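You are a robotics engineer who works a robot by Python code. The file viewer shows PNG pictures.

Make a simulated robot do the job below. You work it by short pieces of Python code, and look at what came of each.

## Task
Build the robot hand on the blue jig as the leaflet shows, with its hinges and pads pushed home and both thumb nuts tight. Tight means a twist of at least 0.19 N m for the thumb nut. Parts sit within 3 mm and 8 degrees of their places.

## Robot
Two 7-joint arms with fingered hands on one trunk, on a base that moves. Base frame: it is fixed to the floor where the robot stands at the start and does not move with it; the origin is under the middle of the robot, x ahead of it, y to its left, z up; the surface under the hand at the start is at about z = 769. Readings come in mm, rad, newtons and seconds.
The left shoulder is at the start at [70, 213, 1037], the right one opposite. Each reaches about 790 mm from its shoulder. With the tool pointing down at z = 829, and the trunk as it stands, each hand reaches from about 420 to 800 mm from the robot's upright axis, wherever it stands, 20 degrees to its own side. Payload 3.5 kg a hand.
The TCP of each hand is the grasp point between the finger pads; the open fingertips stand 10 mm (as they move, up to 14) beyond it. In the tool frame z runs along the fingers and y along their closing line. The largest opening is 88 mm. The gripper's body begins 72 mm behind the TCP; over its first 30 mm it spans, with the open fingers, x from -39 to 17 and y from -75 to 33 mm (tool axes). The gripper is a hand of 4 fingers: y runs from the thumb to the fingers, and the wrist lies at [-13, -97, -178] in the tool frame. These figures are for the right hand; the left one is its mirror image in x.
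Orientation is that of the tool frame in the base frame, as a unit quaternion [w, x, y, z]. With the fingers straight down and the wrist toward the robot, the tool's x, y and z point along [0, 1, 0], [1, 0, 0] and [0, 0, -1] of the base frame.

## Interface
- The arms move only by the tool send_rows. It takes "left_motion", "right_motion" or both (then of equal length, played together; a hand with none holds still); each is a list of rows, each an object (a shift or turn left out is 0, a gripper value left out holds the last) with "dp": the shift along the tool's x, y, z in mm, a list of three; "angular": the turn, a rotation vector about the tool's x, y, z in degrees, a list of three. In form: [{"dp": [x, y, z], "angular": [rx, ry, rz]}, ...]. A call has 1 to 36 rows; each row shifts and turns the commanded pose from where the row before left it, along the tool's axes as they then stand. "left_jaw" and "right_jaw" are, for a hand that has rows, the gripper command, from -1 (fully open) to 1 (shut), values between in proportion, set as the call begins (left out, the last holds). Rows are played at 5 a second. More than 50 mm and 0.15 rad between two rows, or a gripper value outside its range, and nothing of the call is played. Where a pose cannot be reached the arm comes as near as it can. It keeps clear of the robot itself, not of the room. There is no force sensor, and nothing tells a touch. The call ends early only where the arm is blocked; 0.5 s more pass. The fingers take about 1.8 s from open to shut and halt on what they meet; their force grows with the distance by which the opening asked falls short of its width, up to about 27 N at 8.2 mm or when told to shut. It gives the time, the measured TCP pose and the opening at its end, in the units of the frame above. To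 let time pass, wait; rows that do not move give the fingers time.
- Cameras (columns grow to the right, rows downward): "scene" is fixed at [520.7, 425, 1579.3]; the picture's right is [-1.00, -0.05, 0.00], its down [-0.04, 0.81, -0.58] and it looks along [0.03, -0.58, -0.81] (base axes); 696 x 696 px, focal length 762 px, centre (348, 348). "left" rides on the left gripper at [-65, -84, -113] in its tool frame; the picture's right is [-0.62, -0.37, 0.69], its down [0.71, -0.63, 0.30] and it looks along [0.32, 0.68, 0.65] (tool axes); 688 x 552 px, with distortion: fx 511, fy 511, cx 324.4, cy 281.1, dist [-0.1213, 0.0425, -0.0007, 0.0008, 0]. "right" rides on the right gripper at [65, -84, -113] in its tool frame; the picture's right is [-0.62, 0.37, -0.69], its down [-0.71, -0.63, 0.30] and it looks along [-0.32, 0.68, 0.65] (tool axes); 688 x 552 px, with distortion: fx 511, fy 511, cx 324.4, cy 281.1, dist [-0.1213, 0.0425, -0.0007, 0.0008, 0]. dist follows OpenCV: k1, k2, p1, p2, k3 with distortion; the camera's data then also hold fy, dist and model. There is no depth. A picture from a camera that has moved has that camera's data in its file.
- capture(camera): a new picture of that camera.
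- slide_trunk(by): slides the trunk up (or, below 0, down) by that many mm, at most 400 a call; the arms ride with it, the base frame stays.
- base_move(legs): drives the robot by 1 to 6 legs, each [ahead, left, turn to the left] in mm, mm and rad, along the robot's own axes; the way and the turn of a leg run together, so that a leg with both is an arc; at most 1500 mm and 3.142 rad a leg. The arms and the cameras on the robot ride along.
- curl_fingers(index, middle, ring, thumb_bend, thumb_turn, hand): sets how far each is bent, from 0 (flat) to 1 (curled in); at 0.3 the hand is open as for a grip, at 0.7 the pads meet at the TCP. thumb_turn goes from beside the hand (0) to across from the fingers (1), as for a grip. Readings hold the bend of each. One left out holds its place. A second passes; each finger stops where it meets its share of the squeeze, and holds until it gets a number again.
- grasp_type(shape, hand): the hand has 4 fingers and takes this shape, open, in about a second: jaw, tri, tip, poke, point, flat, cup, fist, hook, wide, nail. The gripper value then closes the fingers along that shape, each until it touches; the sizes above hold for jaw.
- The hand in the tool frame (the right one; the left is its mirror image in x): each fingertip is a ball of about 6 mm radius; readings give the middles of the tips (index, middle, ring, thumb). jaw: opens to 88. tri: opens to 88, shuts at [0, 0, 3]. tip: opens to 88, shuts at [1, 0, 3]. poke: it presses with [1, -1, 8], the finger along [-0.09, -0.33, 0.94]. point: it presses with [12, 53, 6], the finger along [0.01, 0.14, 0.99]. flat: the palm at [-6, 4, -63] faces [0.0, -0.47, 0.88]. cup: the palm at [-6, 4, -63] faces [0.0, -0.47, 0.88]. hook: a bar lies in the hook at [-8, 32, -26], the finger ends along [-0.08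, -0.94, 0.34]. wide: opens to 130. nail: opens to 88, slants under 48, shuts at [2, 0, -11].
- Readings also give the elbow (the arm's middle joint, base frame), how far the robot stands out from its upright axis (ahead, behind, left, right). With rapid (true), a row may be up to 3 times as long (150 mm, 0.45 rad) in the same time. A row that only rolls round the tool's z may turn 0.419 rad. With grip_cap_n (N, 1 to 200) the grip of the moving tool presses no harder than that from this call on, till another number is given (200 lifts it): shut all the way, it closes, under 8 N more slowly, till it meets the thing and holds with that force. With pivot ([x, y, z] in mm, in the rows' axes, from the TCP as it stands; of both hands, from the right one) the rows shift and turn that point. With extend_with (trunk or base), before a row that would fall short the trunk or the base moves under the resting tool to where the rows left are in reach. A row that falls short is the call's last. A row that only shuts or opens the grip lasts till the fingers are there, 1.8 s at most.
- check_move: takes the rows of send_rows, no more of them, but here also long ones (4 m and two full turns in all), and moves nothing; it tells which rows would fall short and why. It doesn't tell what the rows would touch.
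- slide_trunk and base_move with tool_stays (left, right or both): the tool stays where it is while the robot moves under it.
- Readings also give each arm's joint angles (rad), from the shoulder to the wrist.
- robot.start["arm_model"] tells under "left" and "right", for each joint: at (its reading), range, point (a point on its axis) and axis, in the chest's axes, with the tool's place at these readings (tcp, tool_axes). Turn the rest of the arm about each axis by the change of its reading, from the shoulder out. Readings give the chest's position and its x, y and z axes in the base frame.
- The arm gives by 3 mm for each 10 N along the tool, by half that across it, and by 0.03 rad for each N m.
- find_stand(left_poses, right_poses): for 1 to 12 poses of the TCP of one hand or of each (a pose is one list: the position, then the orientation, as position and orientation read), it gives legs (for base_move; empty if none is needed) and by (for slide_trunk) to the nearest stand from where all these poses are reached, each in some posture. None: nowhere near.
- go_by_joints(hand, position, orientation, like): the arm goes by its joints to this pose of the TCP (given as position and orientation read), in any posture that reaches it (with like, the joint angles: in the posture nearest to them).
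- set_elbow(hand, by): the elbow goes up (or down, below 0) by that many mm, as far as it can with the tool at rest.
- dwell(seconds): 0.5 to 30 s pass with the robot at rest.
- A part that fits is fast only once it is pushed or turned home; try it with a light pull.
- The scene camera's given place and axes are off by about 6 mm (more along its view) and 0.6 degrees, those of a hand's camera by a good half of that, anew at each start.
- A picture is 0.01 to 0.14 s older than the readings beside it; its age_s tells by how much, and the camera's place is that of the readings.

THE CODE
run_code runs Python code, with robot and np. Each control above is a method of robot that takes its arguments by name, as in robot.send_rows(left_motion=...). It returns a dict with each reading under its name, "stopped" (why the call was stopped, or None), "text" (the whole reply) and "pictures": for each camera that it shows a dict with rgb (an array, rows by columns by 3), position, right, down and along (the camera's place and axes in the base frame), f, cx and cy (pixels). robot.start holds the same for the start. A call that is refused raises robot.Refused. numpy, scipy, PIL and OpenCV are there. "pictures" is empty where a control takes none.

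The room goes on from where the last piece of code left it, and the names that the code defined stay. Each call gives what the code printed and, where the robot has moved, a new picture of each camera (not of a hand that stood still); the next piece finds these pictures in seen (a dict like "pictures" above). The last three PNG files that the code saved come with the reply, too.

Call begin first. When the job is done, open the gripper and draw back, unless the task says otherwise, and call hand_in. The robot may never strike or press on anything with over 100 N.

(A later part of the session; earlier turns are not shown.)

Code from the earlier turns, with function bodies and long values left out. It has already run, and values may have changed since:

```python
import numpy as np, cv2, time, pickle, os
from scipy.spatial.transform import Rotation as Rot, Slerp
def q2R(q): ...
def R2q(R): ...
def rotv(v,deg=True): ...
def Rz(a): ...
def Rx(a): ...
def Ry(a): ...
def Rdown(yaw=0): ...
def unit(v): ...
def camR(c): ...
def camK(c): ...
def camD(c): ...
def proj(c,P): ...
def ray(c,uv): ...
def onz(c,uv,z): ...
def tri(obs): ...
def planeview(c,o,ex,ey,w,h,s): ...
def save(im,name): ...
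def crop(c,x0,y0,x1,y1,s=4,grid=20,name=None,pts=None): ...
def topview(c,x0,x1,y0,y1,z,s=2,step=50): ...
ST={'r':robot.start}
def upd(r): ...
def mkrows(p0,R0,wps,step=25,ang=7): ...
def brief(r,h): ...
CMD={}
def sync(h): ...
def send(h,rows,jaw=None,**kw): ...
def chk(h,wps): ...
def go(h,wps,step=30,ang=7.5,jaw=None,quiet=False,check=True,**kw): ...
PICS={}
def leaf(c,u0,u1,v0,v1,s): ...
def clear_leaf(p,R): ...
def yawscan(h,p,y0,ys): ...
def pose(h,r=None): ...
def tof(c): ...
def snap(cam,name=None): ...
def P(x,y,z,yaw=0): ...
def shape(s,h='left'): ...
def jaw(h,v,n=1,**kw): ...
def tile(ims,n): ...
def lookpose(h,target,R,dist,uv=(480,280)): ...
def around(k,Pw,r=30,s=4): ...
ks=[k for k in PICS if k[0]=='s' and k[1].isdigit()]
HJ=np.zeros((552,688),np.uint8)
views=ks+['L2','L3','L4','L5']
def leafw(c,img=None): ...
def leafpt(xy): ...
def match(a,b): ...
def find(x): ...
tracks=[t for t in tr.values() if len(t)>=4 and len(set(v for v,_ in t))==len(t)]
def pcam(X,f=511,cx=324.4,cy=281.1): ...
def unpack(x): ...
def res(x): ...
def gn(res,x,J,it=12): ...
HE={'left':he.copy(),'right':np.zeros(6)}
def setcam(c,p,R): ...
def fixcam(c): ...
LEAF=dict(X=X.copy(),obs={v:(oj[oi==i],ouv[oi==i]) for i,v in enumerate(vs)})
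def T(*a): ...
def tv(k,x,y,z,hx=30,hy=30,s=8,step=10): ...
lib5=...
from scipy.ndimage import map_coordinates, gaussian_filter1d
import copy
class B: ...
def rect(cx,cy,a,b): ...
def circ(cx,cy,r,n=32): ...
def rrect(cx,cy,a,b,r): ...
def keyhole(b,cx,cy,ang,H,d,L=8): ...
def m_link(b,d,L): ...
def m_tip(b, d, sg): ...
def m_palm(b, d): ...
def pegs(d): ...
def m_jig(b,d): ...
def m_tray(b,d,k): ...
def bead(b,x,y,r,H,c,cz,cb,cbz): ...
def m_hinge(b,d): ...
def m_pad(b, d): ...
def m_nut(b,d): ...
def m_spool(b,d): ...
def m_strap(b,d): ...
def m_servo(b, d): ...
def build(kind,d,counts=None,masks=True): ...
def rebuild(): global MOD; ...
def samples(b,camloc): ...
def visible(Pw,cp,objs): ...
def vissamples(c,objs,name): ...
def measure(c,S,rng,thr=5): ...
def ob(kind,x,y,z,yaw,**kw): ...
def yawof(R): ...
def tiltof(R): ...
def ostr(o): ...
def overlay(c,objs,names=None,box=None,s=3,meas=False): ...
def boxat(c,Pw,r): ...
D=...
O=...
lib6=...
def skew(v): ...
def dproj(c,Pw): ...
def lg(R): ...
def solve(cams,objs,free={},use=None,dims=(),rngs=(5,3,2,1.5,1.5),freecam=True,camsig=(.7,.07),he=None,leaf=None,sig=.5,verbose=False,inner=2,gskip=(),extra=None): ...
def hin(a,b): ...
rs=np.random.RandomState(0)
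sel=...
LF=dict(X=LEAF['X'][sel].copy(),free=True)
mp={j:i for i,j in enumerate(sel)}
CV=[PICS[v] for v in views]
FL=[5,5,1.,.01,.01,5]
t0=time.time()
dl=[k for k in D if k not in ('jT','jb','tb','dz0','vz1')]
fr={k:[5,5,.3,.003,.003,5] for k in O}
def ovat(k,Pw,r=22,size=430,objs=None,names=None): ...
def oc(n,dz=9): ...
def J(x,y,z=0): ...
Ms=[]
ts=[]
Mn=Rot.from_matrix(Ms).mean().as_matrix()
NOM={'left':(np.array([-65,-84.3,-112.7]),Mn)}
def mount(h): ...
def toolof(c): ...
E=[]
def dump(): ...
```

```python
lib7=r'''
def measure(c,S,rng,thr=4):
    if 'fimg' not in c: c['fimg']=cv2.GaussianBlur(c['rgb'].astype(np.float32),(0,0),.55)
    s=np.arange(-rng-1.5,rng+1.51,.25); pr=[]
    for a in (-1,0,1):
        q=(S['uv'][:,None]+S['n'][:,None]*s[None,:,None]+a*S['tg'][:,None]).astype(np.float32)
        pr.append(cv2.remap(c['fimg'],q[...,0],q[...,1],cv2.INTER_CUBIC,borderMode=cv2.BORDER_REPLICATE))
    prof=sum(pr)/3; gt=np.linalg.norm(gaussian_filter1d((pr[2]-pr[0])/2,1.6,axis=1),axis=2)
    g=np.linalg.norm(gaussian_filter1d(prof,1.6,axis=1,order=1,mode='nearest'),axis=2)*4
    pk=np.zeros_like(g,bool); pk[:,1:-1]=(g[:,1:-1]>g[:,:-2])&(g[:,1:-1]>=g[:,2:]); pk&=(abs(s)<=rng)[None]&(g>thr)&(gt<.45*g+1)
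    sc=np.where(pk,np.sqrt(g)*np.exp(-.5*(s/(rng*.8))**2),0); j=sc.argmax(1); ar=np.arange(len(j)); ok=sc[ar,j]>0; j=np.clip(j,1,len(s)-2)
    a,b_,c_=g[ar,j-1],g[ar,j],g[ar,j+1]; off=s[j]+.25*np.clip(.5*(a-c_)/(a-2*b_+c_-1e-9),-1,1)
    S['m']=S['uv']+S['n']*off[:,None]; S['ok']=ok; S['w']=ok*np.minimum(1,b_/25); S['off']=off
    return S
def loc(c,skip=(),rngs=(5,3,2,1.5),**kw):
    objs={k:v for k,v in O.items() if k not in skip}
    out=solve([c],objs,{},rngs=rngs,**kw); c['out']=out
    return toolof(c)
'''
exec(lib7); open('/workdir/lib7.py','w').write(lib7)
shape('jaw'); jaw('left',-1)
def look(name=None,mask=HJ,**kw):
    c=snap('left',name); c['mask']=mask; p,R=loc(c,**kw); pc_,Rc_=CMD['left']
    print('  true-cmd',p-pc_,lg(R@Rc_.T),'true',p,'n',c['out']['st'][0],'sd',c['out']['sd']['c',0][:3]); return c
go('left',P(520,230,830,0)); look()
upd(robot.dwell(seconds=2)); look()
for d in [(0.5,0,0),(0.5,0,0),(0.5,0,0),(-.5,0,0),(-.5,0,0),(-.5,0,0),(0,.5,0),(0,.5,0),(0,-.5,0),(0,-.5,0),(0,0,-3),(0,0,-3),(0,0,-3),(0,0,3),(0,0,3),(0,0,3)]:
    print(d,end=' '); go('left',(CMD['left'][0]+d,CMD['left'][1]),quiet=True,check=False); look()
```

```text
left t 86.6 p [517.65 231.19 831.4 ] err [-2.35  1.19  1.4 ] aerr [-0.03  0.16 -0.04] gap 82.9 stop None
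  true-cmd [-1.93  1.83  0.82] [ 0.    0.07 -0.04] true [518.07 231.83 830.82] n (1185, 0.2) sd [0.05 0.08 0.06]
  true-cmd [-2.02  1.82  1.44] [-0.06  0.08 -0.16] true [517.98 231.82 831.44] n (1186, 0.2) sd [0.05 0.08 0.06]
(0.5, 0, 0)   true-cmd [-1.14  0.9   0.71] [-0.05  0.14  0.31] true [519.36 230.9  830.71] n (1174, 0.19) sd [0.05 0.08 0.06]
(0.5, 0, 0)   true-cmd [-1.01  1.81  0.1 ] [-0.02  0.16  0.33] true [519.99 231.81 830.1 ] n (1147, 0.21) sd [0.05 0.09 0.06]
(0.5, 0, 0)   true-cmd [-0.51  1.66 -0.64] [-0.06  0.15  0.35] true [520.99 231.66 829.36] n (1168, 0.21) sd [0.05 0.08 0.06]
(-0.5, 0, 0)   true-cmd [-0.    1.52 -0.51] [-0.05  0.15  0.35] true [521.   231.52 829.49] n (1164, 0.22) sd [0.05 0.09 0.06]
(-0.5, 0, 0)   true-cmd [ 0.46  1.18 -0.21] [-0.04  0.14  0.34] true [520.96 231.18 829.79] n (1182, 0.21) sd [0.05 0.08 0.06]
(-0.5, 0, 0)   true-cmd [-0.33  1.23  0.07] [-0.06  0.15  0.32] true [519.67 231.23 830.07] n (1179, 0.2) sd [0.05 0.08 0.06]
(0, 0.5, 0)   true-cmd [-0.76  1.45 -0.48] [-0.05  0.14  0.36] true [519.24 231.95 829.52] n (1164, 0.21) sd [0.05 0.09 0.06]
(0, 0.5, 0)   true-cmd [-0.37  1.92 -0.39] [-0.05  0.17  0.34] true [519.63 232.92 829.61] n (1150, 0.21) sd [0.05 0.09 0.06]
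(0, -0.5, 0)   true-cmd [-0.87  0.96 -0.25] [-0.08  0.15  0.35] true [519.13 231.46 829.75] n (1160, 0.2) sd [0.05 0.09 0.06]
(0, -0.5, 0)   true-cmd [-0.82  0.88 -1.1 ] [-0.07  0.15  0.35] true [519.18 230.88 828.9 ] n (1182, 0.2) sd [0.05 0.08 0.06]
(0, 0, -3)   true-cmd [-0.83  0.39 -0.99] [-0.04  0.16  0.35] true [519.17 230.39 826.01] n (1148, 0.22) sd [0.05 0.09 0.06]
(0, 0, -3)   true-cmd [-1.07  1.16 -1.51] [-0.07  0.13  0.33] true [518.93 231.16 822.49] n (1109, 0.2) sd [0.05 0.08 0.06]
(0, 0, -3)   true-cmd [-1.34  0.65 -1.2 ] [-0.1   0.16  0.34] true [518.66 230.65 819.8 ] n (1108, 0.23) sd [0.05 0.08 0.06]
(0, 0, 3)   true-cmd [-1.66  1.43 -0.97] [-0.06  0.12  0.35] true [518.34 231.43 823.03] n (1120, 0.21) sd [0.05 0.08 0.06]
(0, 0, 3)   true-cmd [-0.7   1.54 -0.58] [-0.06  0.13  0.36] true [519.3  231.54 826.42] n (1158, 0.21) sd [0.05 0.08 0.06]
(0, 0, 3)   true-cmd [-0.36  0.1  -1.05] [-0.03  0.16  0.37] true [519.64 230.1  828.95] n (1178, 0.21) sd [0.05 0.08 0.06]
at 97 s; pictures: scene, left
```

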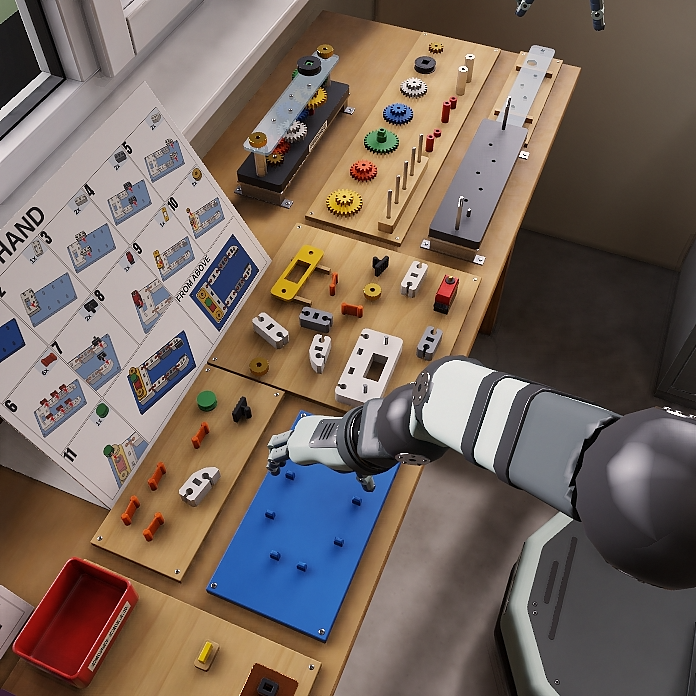

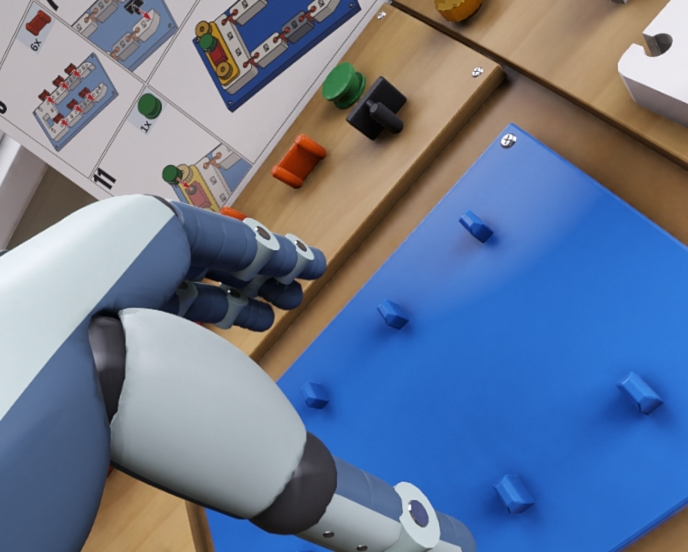

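```python
for i in range(3): look()
print('dwell')
for i in range(3): upd(robot.dwell(seconds=1)); look()
print('zero rows')
for i in range(5): upd(robot.send_rows(left_motion=[{'dp':[0,0,0]}])); look()
print('zero rows x5')
for i in range(4): r=upd(robot.send_rows(left_motion=[{'dp':[0,0,0]}]*5)); look()
print(r['text'])
```

```text
true-cmd [-0.36  0.1  -1.06] [-0.03  0.15  0.37] true [519.64 230.1  828.94] n (1165, 0.21) sd [0.05 0.08 0.06]
  true-cmd [-0.36  0.1  -1.05] [-0.03  0.16  0.37] true [519.64 230.1  828.95] n (1166, 0.22) sd [0.05 0.08 0.06]
  true-cmd [-0.36  0.09 -1.06] [-0.03  0.16  0.37] true [519.64 230.09 828.94] n (1174, 0.21) sd [0.05 0.08 0.06]
dwell
  true-cmd [-0.37  0.16 -1.25] [-0.04  0.16  0.35] true [519.63 230.16 828.75] n (1168, 0.2) sd [0.05 0.08 0.06]
  true-cmd [-0.36  0.16 -1.21] [-0.04  0.15  0.35] true [519.64 230.16 828.79] n (1156, 0.2) sd [0.05 0.08 0.06]
  true-cmd [-0.36  0.15 -1.21] [-0.04  0.15  0.35] true [519.64 230.15 828.79] n (1157, 0.2) sd [0.05 0.08 0.06]
zero rows
  true-cmd [-0.36  0.16 -1.21] [-0.04  0.16  0.35] true [519.64 230.16 828.79] n (1175, 0.21) sd [0.05 0.08 0.06]
  true-cmd [-0.36  0.16 -1.21] [-0.04  0.15  0.35] true [519.64 230.16 828.79] n (1172, 0.21) sd [0.05 0.08 0.06]
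  true-cmd [-0.36  0.15 -1.2 ] [-0.03  0.16  0.35] true [519.64 230.15 828.8 ] n (1156, 0.2) sd [0.05 0.08 0.06]
  true-cmd [-0.36  0.16 -1.21] [-0.04  0.16  0.35] true [519.64 230.16 828.79] n (1165, 0.21) sd [0.05 0.08 0.06]
  true-cmd [-0.36  0.15 -1.21] [-0.04  0.16  0.35] true [519.64 230.15 828.79] n (1170, 0.21) sd [0.05 0.08 0.06]
zero rows x5
  true-cmd [-0.37  0.16 -1.21] [-0.04  0.16  0.35] true [519.63 230.16 828.79] n (1164, 0.21) sd [0.05 0.08 0.06]
  true-cmd [-0.36  0.15 -1.21] [-0.04  0.15  0.35] true [519.64 230.15 828.79] n (1168, 0.2) sd [0.05 0.08 0.06]
  true-cmd [-0.36  0.16 -1.22] [-0.04  0.15  0.34] true [519.64 230.16 828.78] n (1168, 0.21) sd [0.05 0.08 0.06]
  true-cmd [-0.37  0.15 -1.2 ] [-0.04  0.15  0.35] true [519.63 230.15 828.8 ] n (1157, 0.2) sd [0.05 0.08 0.06]
t: 105.6
left_position: [567.4, 38.1, 828.3]
left_orientation: [-0.001, 0.817, 0.576, 0.0]
left_finger_gap: 82.9
left_shape: jaw
left_bend: [0.3, 0.3, 0.3, 0.34, 0.97]
left_fingertips: [[-5.5, 49.9, 1.7], [10.0, 50.4, 2.7], [22.9, 49.8, 0.0], [-0.7, -49.6, 1.6]]
left_joint angles: [2.421, 0.52, 0.421, 2.032, 0.52, 0.222, -0.312]
left_elbow: [363.4, 246.8, 1217.1]
right_position: [300.9, -504.6, 1049.3]
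right_orientation: [0.001, 0.813, 0.582, 0.001]
right_finger_gap: 87.7
right_shape: jaw
right_bend: [0.3, 0.3, 0.3, 0.3, 0.97]
right_fingertips: [[5.6, 49.5, 2.2], [-8.9, 49.6, 3.2], [-23.3, 50.0, 0.3], [0.2, -50.0, 1.0]]
right_joint angles: [2.859, -0.112, -0.963, 1.885, -0.89, -0.452, -0.162]
right_elbow: [96.4, -244.1, 1313.0]
left joints allow a turn about the tool's z of: [4.014, -4.014]
trunk travel left (down, up): [-599.0, 241.0]
robot x, y, heading: [-1.7, 0.4, -0.326]
stands out: [588.0, 265.0, 422.0, 433.0]
chest position: [2.9, 0.1, 1037.1]
chest axes: [[0.9463, -0.3233, -0.0027], [0.3233, 0.9463, 0.0], [0.0026, -0.0009, 1.0]]
at 106 s; pictures: scene
```

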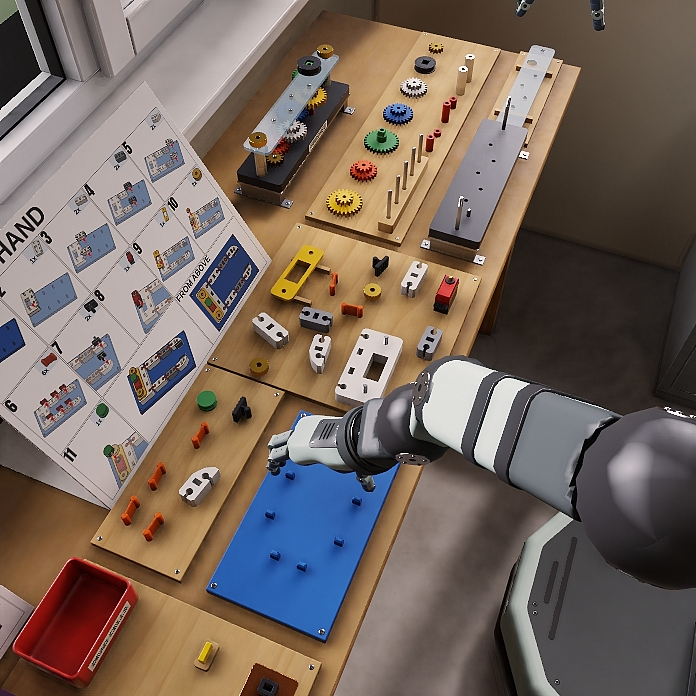

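```python
def rel(d,h='left',**kw): return go(h,(CMD[h][0]+np.array(d,float),CMD[h][1]),**{'quiet':True,'check':False,**kw})
for d in [(0.05,0,0)]*4+[(0,0.2,0)]*5+[(0,0,-1)]*5:
    print(d,end=' '); rel(d); look()
```

```text
(0.05, 0, 0)   true-cmd [-0.4   0.15 -1.22] [-0.03  0.15  0.35] true [519.65 230.15 828.78] n (1160, 0.21) sd [0.05 0.08 0.06]
(0.05, 0, 0)   true-cmd [-0.46  0.14 -1.22] [-0.03  0.15  0.35] true [519.64 230.14 828.78] n (1164, 0.21) sd [0.05 0.08 0.06]
(0.05, 0, 0)   true-cmd [-0.49  0.16 -1.2 ] [-0.04  0.15  0.35] true [519.66 230.16 828.8 ] n (1177, 0.21) sd [0.05 0.08 0.06]
(0.05, 0, 0)   true-cmd [-0.56  0.15 -1.21] [-0.04  0.16  0.35] true [519.64 230.15 828.79] n (1166, 0.21) sd [0.05 0.08 0.06]
(0, 0.2, 0)   true-cmd [ 0.49  0.2  -0.81] [-0.08  0.17  0.33] true [520.69 230.4  829.19] n (1175, 0.24) sd [0.05 0.08 0.06]
(0, 0.2, 0)   true-cmd [ 0.15  0.4  -0.56] [-0.05  0.17  0.31] true [520.35 230.8  829.44] n (1169, 0.22) sd [0.05 0.08 0.06]
(0, 0.2, 0)   true-cmd [-0.27  0.71 -1.25] [-0.03  0.14  0.34] true [519.93 231.31 828.75] n (1156, 0.21) sd [0.05 0.08 0.06]
(0, 0.2, 0)   true-cmd [-0.93 -0.42 -1.56] [0.17 0.02 0.75] true [519.27 230.38 828.44] n (863, 0.36) sd [0.07 0.13 0.14]
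(0, 0.2, 0)   true-cmd [-0.21  1.69 -0.54] [-0.08  0.14  0.35] true [519.99 232.69 829.46] n (1157, 0.21) sd [0.05 0.09 0.06]
(0, 0, -1)   true-cmd [-0.9   1.15 -0.67] [-0.07  0.14  0.34] true [519.3  232.15 828.33] n (1148, 0.22) sd [0.05 0.09 0.06]
(0, 0, -1)   true-cmd [-1.    1.18  0.33] [-0.07  0.14  0.33] true [519.2  232.18 828.33] n (1155, 0.22) sd [0.05 0.08 0.06]
(0, 0, -1)   true-cmd [-0.01  1.13 -0.51] [-0.08  0.15  0.34] true [520.19 232.13 826.49] n (1131, 0.2) sd [0.05 0.09 0.06]
(0, 0, -1)   true-cmd [-0.25  1.71 -0.22] [-0.09  0.1   0.33] true [519.95 232.71 825.78] n (1123, 0.21) sd [0.05 0.08 0.06]
(0, 0, -1)   true-cmd [-0.25  1.32 -0.49] [-0.07  0.12  0.35] true [519.95 232.32 824.51] n (1103, 0.19) sd [0.05 0.09 0.06]
at 112 s; pictures: scene, left
```

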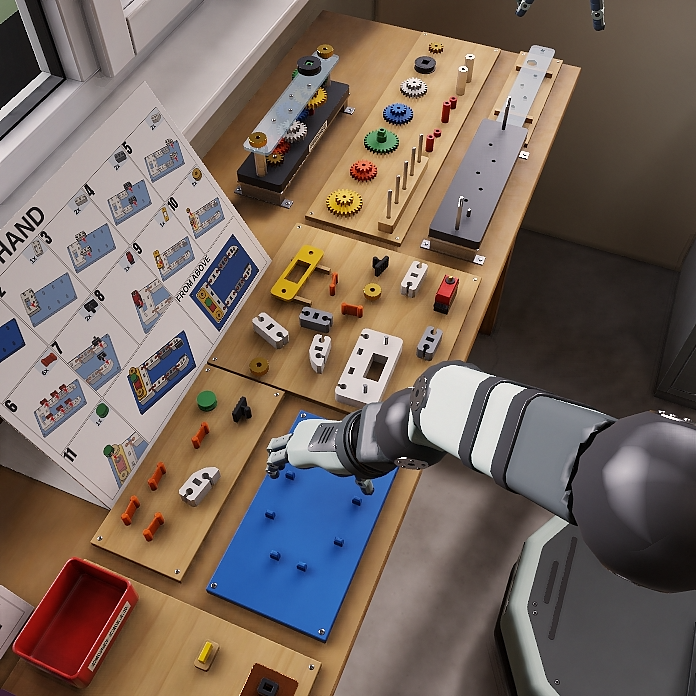

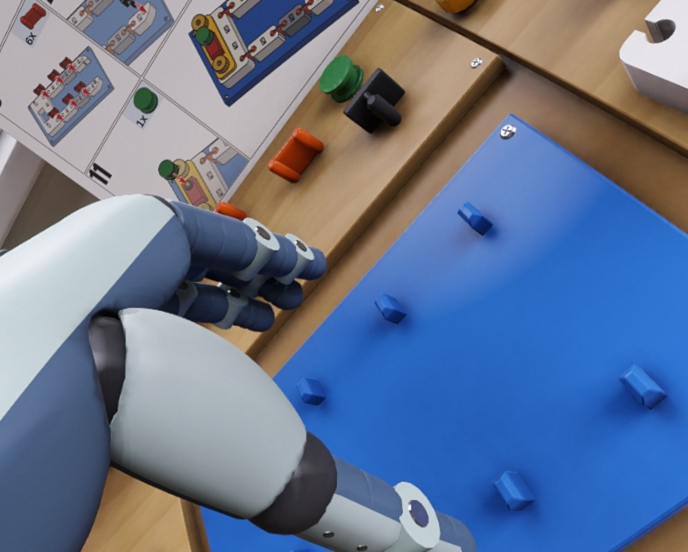

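```python
lib6=lib6.replace("**1.5)/sig","**1.5)/max(sig,rng*.6)"); exec(lib6); open('/workdir/lib6.py','w').write(lib6)
lib8=r'''
def tip_px(c):
    t,M=mount(c['cam']); cc=setcam(dict(c),t,M); T=np.array(c['reading'][c['cam']+'_fingertips'],float)
    return proj(cc,T), 511/np.linalg.norm(T-t,axis=1)
def handmask(c,grow=0):
    m=np.zeros((552,688),np.uint8); uv,sc=tip_px(c); fl=(c['cam']=='right')
    f=lambda p:(int(round(655-p[0] if fl else p[0])),int(round(p[1]-(12*0 if fl else 0))))
    cv2.fillPoly(m,[np.array([f(p) for p in [(-40,270),(0,250),(90,192),(170,188),(200,215),(215,310),(255,350),(312,420),(342,450),(335,520),(280,540),(110,480),(105,560),(-40,560)]])],1)
    def cap(a,b,ra,rb):
        for s in np.linspace(0,1,25): p=np.array(a)*(1-s)+np.array(b)*s; cv2.circle(m,(int(p[0]),int(p[1])),int(ra*(1-s)+rb*s+grow),1,-1)
    for i,k in enumerate([(185,240),(170,295),(160,310)]):
        k=np.array(f(k),float); mid=(k+uv[i])/2+np.array([-10 if fl else 10,-12]); cap(k,mid,40,34); cap(mid,uv[i],34,7*sc[i])
    ip=uv[3]+np.array([5 if fl else -5,12]) if c['reading'][c['cam']+'_shape']!='nail' else uv[3]+np.array([-25 if fl else 25,55])
    cap(f((315,470)),ip,42,33); cap(ip,uv[3],33,7*sc[3])
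    return m
def initcam(c):
    h=c['cam']; pm,Rm=pose(h,c['reading']); t,M=mount(h); p0,R0=c['raw']; hh=HE[h]
    Ra=R0@rotv(hh[3:]); Rb=Rm@M; R=rotv(.35*lg(Rb@Ra.T))@Ra
    p=.55*(p0+R0@hh[:3])+.45*(pm+R@M.T@t); c['prior']=(p,R); c['sig']=(.6,.06); return setcam(c,p,R)
HELD={}
BIAS={'left':np.zeros(6),'right':np.zeros(6)}
def loc(c,skip=(),**kw):
    objs={k:dict(v) for k,v in O.items() if k not in skip and k not in HELD}; use=list(objs)
    p,R=toolof(c)
    for k,(h,t,Rr) in HELD.items():
        ph,Rh=(p,R) if h==c['cam'] else TRUE[h]; objs[k]=dict(O[k],t=ph+Rh@t,R=Rh@Rr)
    best=None; p0,R0=c['position'].copy(),camR(c)
    for n,d in enumerate([(0,0,0),(1,1,0),(-1,-1,0),(1,-1,0),(-1,1,0)]):
        setcam(c,p0+np.array(d)*.9,R0); out=solve([c],objs,{},use=use,rngs=(6,4,3,2,1.5),**kw); s=out['st'].get(0,(0,9))
        sc=s[0]/max(s[1] or 9,.15)
        if best is None or sc>best[0]: best=(sc,c['position'].copy(),camR(c),out)
        if (s[1] or 9)<.27: break
    setcam(c,best[1],best[2]); c['out']=best[3]; return toolof(c)
TRUE={}
def look(name=None,h='left',quiet=False,gain=.6,**kw):
    c=snap(h,name); c['mask']=handmask(c); initcam(c); p,R=loc(c,**kw); pc_,Rc_=CMD[h]; TRUE[h]=(p,R); PICS['last'+h]=c
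    e=np.r_[p-pc_,lg(R@Rc_.T)]; BIAS[h]=BIAS[h]+gain*(e-BIAS[h])
    if not quiet: print('  true',p,'true-cmd',e,'n',c['out']['st'].get(0),'sd',c['out']['sd']['c',0][:3].max().round(2))
    return c
def goto(p,R,h='left',**kw):
    b=BIAS[h]; return go(h,(np.array(p,float)-b[:3],rotv(-b[3:])@R),**{'quiet':True,**kw})
def servo_to(p,R,h='left',tol=.5,tolz=1.0,tola=.25,n=6,**kw):
    for i in range(n):
        if i and np.linalg.norm(np.array(p)-BIAS[h][:3]-CMD[h][0])<.25: BIAS[h][2]+=.3*(-1)**i
        goto(p,R,h,check=(i==0),**kw); c=look(h=h,quiet=True,gain=.7 if i<2 else .5); e=TRUE[h][0]-p; ea=lg(TRUE[h][1]@R.T)
        if np.hypot(*e[:2])<tol and abs(e[2])<tolz and np.abs(ea).max()<tola: break
    print('  at',TRUE[h][0],'err',e,ea,'tries',i+1,'n',c['out']['st'].get(0)); return c
def gapv(g): return 1-g/44
def tips(h='left'): return np.array(ST['r'][h+'_fingertips'])
'''
exec(lib8); open('/workdir/lib8.py','w').write(lib8)
BIAS['left']=np.array([-.3,1.2,-.6,0,.1,.3])
pa=O['palm']; yw=yawof(pa['R']); G=pa['t']+pa['R']@[-20,-3,0]; G[2]=782
go('left',(CMD['left'][0]+[0,0,20],CMD['left'][1]),quiet=True)
jaw('left',gapv(72)); print(tips(),ST['r']['left_finger_gap'])
c=servo_to(G+[0,0,45],Rdown(yw))
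def showmask(c):
    o=c['rgb'].copy(); cs,_=cv2.findContours(c['mask'],cv2.RETR_LIST,cv2.CHAIN_APPROX_NONE); cv2.drawContours(o,cs,-1,(255,0,0),1)
    return dict(c,rgb=o)
o=overlay(showmask(c),O,s=2)
for u in tip_px(c)[0]: cv2.circle(o,(int(u[0]*2+1),int(u[1]*2+1)),3,(255,255,0),-1)
save(o,'a.png')
```

```text
[[ -4.6  42.2   2.9]
 [ 10.3  42.4   3.4]
 [ 23.3  43.3   1. ]
 [  0.  -42.    3.1]] 72.1
  at [537.88  51.8  827.47] err [-0.14 -0.42  0.47] [-0.06 -0.15  0.22] tries 6 n (2095, 0.11)
at 118 s; pictures: scene, left, a.png
```

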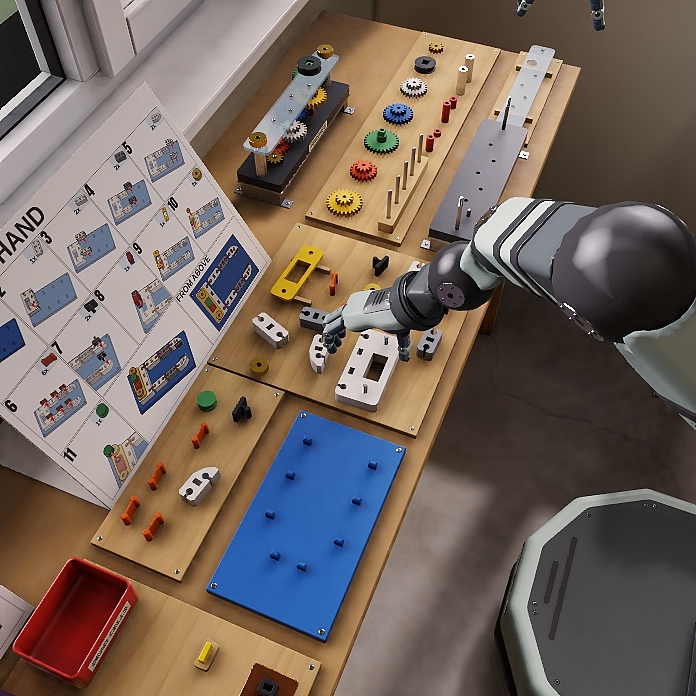

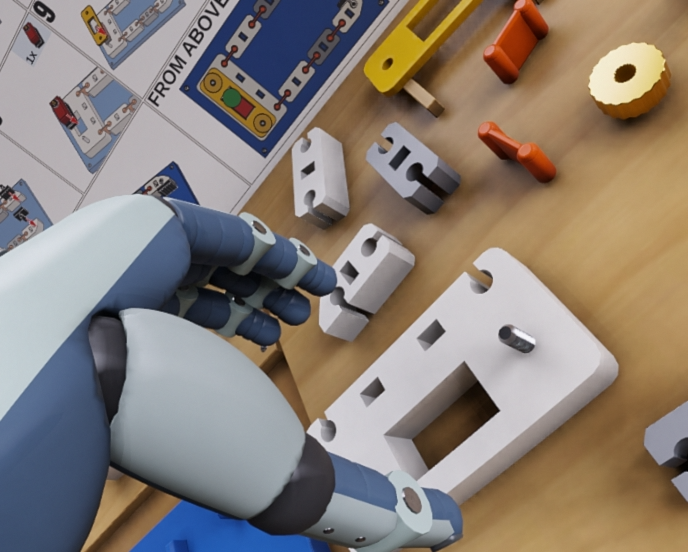

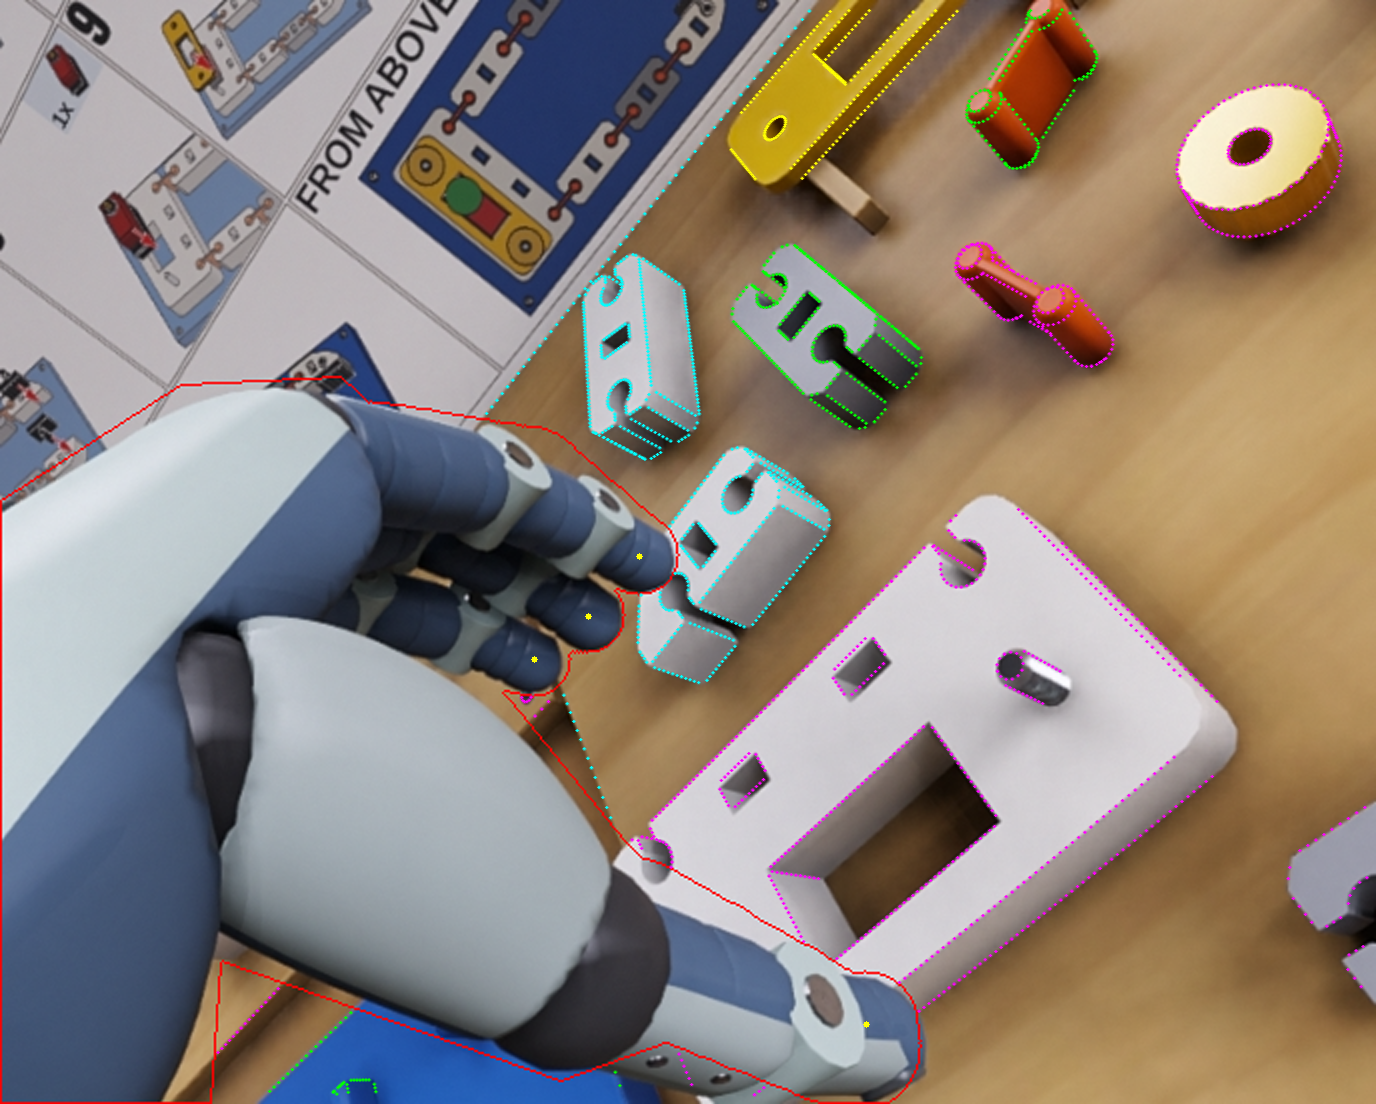

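```python
lib5=lib5.replace("x1=d['ke']; x0=x1-d['PW']","x1=d['ke']+d['po']; x0=x1-d['PW']").replace("hs+=keyhole(b,0,y,0,H,d,d['ke'])[0]","hs+=keyhole(b,d['po'],y,0,H,d,d['ke'])[0]")
exec(lib5); exec(lib7); open('/workdir/lib5.py','w').write(lib5)
D['po']=1; D['sx']=27; rebuild(); O['palm']['t']=O['palm']['t']-O['palm']['R'][:,0]
out=solve(CV,O,{'palm':[2,2,.2,.003,.003,2]},use=['palm'],rngs=(3,2,1.5),dims=['po','sx','pp','PW'],freecam=False,verbose=False); print(ostr(O['palm']),[D[k] for k in ['po','sx','pp','PW']],out['st']['palm'])
O0=copy.deepcopy(O)
c=servo_to(G+[0,0,12],Rdown(yw),tol=.8,tola=.4,step=12)
c=servo_to(G,Rdown(yw),tol=.7,tola=.4,step=6)
save(overlay(showmask(c),O,s=2),'a.png')
```

```text
[556.88  56.09 769.11] yaw 2.63 tilt [ 0. -0.] [0.988067799043727, 27.036184087633927, 16.01313501392548, 56.05710521747758] (6001, 0.09)
  at [538.29  52.63 794.7 ] err [0.27 0.41 0.7 ] [-0.02 -0.08  0.15] tries 1 n (1669, 0.14)
  at [537.79  51.87 782.11] err [-0.23 -0.35  0.11] [-0.06 -0.11  0.22] tries 1 n (1502, 0.14)
at 120 s; pictures: scene, left, a.png
```

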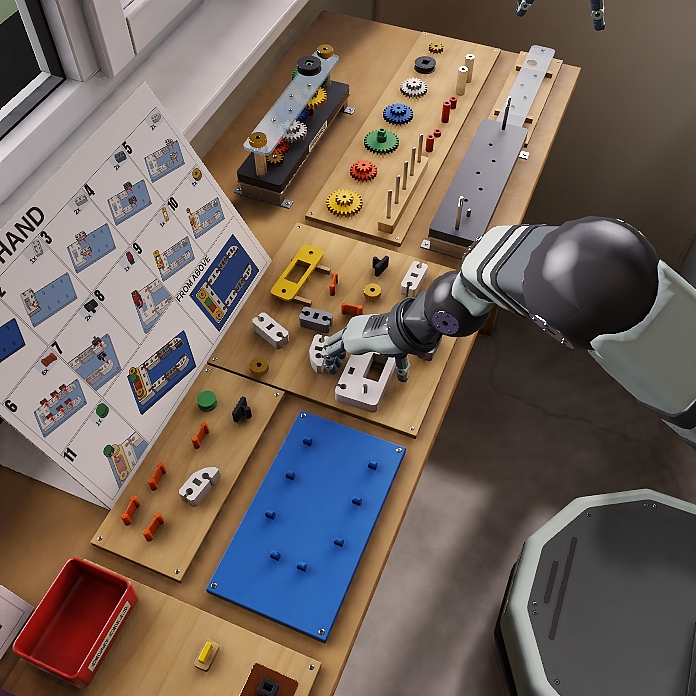

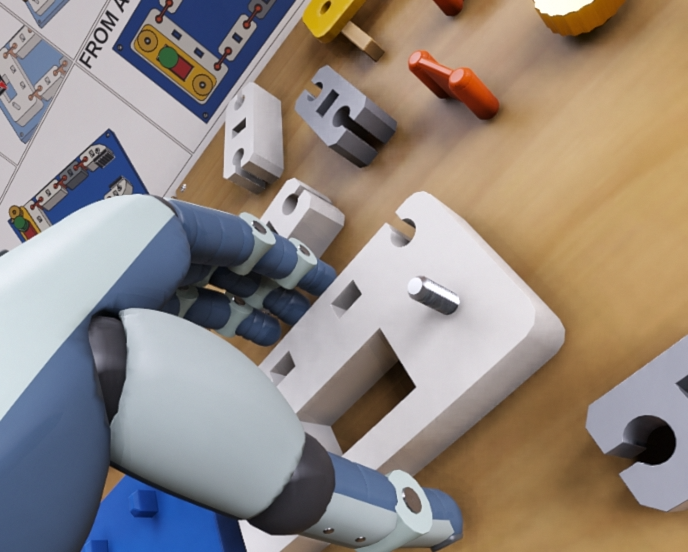

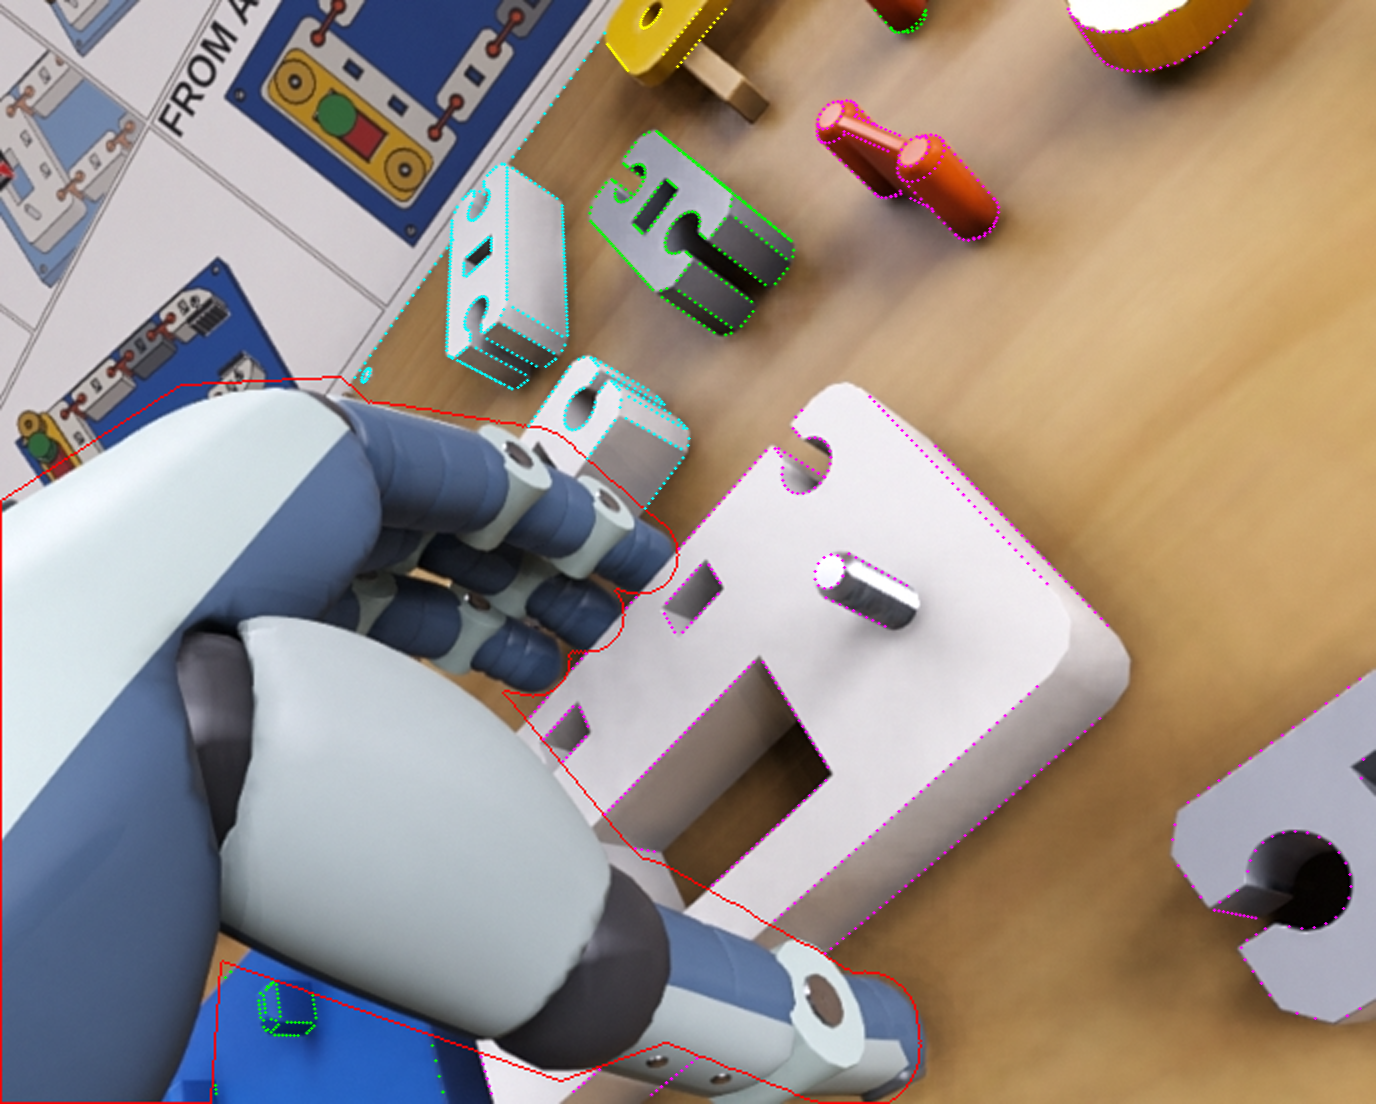

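```python
lib9=r'''
def fitobj(c,name,sig=(2,2,2,3,3,3),rngs=(8,6,4,3,2,1.5),starts=None,cams=None,**kw):
    cams=cams or [c]; o0=dict(O[name]); best=None
    for d in starts or [np.zeros(6)]:
        d=np.array(d,float); objs={k:dict(v) for k,v in O.items()}; objs[name]=dict(o0,t=o0['t']+d[:3],R=rotv(d[3:])@o0['R'])
        out=solve(cams,objs,{name:(np.array(sig,float),o0['t'].copy(),o0['R'].copy())},use=[name],freecam=False,rngs=rngs,**kw)
        s=0; n=0
        for cc in cams:
            S=vissamples(cc,objs,name)
            if S is not None: measure(cc,S,1.5); s+=(S['w']*np.exp(-.5*(S['off']/.5)**2)).sum(); n+=len(S['w'])
        if best is None or s>best[0]: best=(s,objs[name],out,n)
    O[name]=best[1]; best[2]['score']=(round(best[0]),best[3]); return best[2]
def hold(name,h='left'):
    p,R=TRUE[h]; HELD[name]=(h,R.T@(O[name]['t']-p),R.T@O[name]['R'])
def carry(name):
    h,t,Rr=HELD[name]; p,R=TRUE[h]; O[name]=dict(O[name],t=p+R@t,R=R@Rr)
def track(name,h='left',sig=(1,1,1,2,2,2),quiet=False,gain=.6,**kw):
    c=look(h=h,quiet=True,gain=gain); carry(name); out=fitobj(c,name,sig,**kw); old=HELD[name]; hold(name,h)
    if not quiet: print('  ',name,ostr(O[name]),'| in hand',HELD[name][1],'slip',TRUE[h][1]@(HELD[name][1]-old[1]),TRUE[h][1]@lg(HELD[name][2]@old[2].T),'| fit',out['st'].get(name),out['score'],'cam',c['out']['st'].get(0),'t-c',TRUE[h][0]-CMD[h][0])
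    return c
def show(c,name,r=45,size=900,fn='a.png',names=None):
    b=boxat(c,O[name]['t']+[0,0,9],r); s=size/(b[2]-b[0]); im=np.hstack([crop(c,*b,s,grid=0),overlay(c,O,names,b,s)]); save(im,fn)
def toolfor(name,t,R):
    h,tt,Rr=HELD[name]; Rt=R@Rr.T; return np.array(t,float)-Rt@tt,Rt
def JP(x,y,z=0): return O['jig']['t']+O['jig']['R']@np.array([x,y,z],float)
'''
exec(lib9); open('/workdir/lib9.py','w').write(lib9)
r=jaw('left',1,grip_cap_n=15); print(r['left_finger_gap'],tips())
hold('palm'); c=track('palm')
rel((0,0,8),step=4); c=track('palm')
show(c,'palm',70,800)
```

```text
49.4 [[ -4.6  29.9   3.3]
 [  8.8  30.6   2.7]
 [ 23.   31.1   0.3]
 [ -1.1 -32.    1.6]]
   palm [554.65  56.13 769.06] yaw 3.11 tilt [0.06 0.06] | in hand [ 3.54 17.28 13.23] slip [-1.98  0.16 -0.2 ] [0.06 0.06 0.54] | fit (328, 0.13) (277, 345) cam (1234, 0.16) t-c [ 0.59 -0.29  0.2 ]
   palm [553.54  55.51 776.23] yaw 2.79 tilt [-0.38 -0.15] | in hand [ 3.49 16.86 13.21] slip [-0.42 -0.08  0.02] [-0.42 -0.2  -0.33] | fit (304, 0.12) (272, 354) cam (1262, 0.15) t-c [-0.1  -0.83 -0.67]
at 123 s; pictures: scene, left, a.png
```

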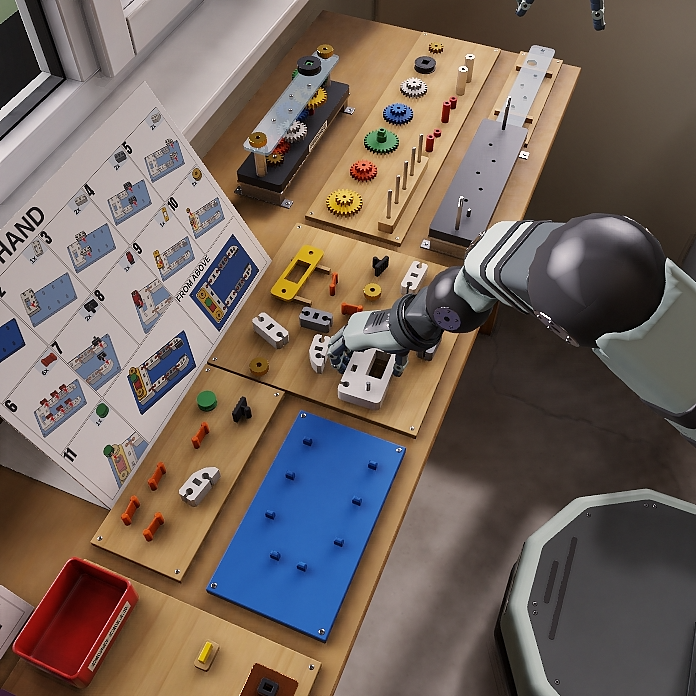

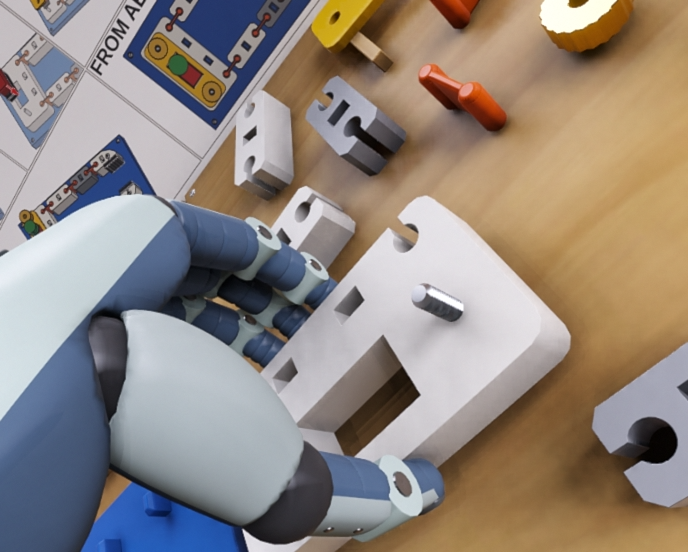

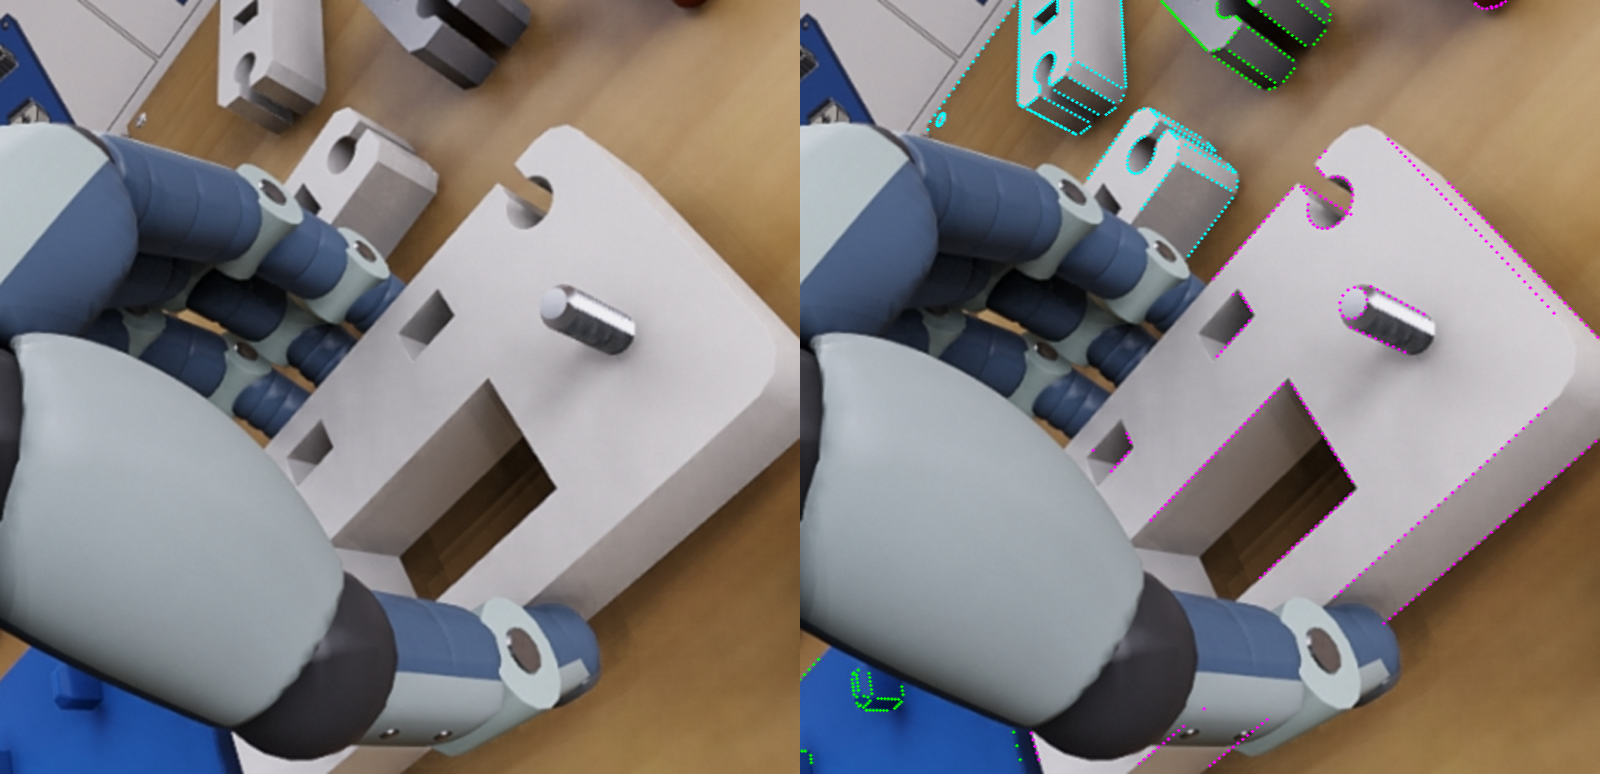

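```python
lib10=r'''
def place_servo(name,t,R,h='left',tol=.4,tolz=.8,tola=.4,n=7,tolt=None,**kw):
    for i in range(n):
        p,Rt=toolfor(name,t,R)
        if i and np.linalg.norm(p-BIAS[h][:3]-CMD[h][0])<.25: BIAS[h][2]+=.3*(-1)**i
        goto(p,Rt,h,check=(i==0),**kw); c=track(name,h,quiet=True,gain=.7 if i<2 else .5); e=O[name]['t']-t; ea=lg(O[name]['R']@R.T)
        if np.hypot(*e[:2])<tol and abs(e[2])<tolz and abs(ea[2])<tola and np.abs(ea[:2]).max()<(tolt or tola): break
    print('  ',name,'at',O[name]['t'],'err',e,ea,'tries',i+1,'in hand',HELD[name][1],'cam',c['out']['st'].get(0),c['out']['sd']['c',0][:3].max().round(2)); return c
def injig(name):
    o=O[name]; Rj=O['jig']['R']; return Rj.T@(o['t']-O['jig']['t']), lg(Rj.T@o['R'])
'''
exec(lib10); open('/workdir/lib10.py','w').write(lib10)
Rj=O['jig']['R']
rel((0,0,55),step=12)
p,R=toolfor('palm',JP(0,0,55),Rj)
print(chk('left',[(p,R),(p-[0,0,55],R)]))
goto(p,R,step=18,ang=5); c=track('palm')
c=place_servo('palm',JP(0,0,16),Rj,step=10)
save(overlay(showmask(c),O,s=2),'a.png')
```

```text
every row is in reach
left fingertips at the last pose, as now bent (base frame): [[589.0, 116.0, 782.0], [603.0, 111.0, 782.0], [616.0, 106.0, 785.0], [615.0, 174.0, 783.0]]
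   palm [521.4  324.84 826.13] yaw -90.02 tilt [0.26 0.19] | in hand [ 3.78 16.91 13.82] slip [ 0.3  -0.06 -0.61] [ 0.36  0.05 -0.23] | fit (336, 0.14) (309, 354) cam (2104, 0.24) t-c [-1.84  0.69 -0.61]
   palm at [524.16 324.22 787.79] err [ 0.85  0.55 -0.19] [ 0.    0.3  -0.74] tries 7 in hand [ 4.14 16.82 13.5 ] cam (2110, 0.21) 0.09
at 134 s; pictures: scene, left, a.png
```

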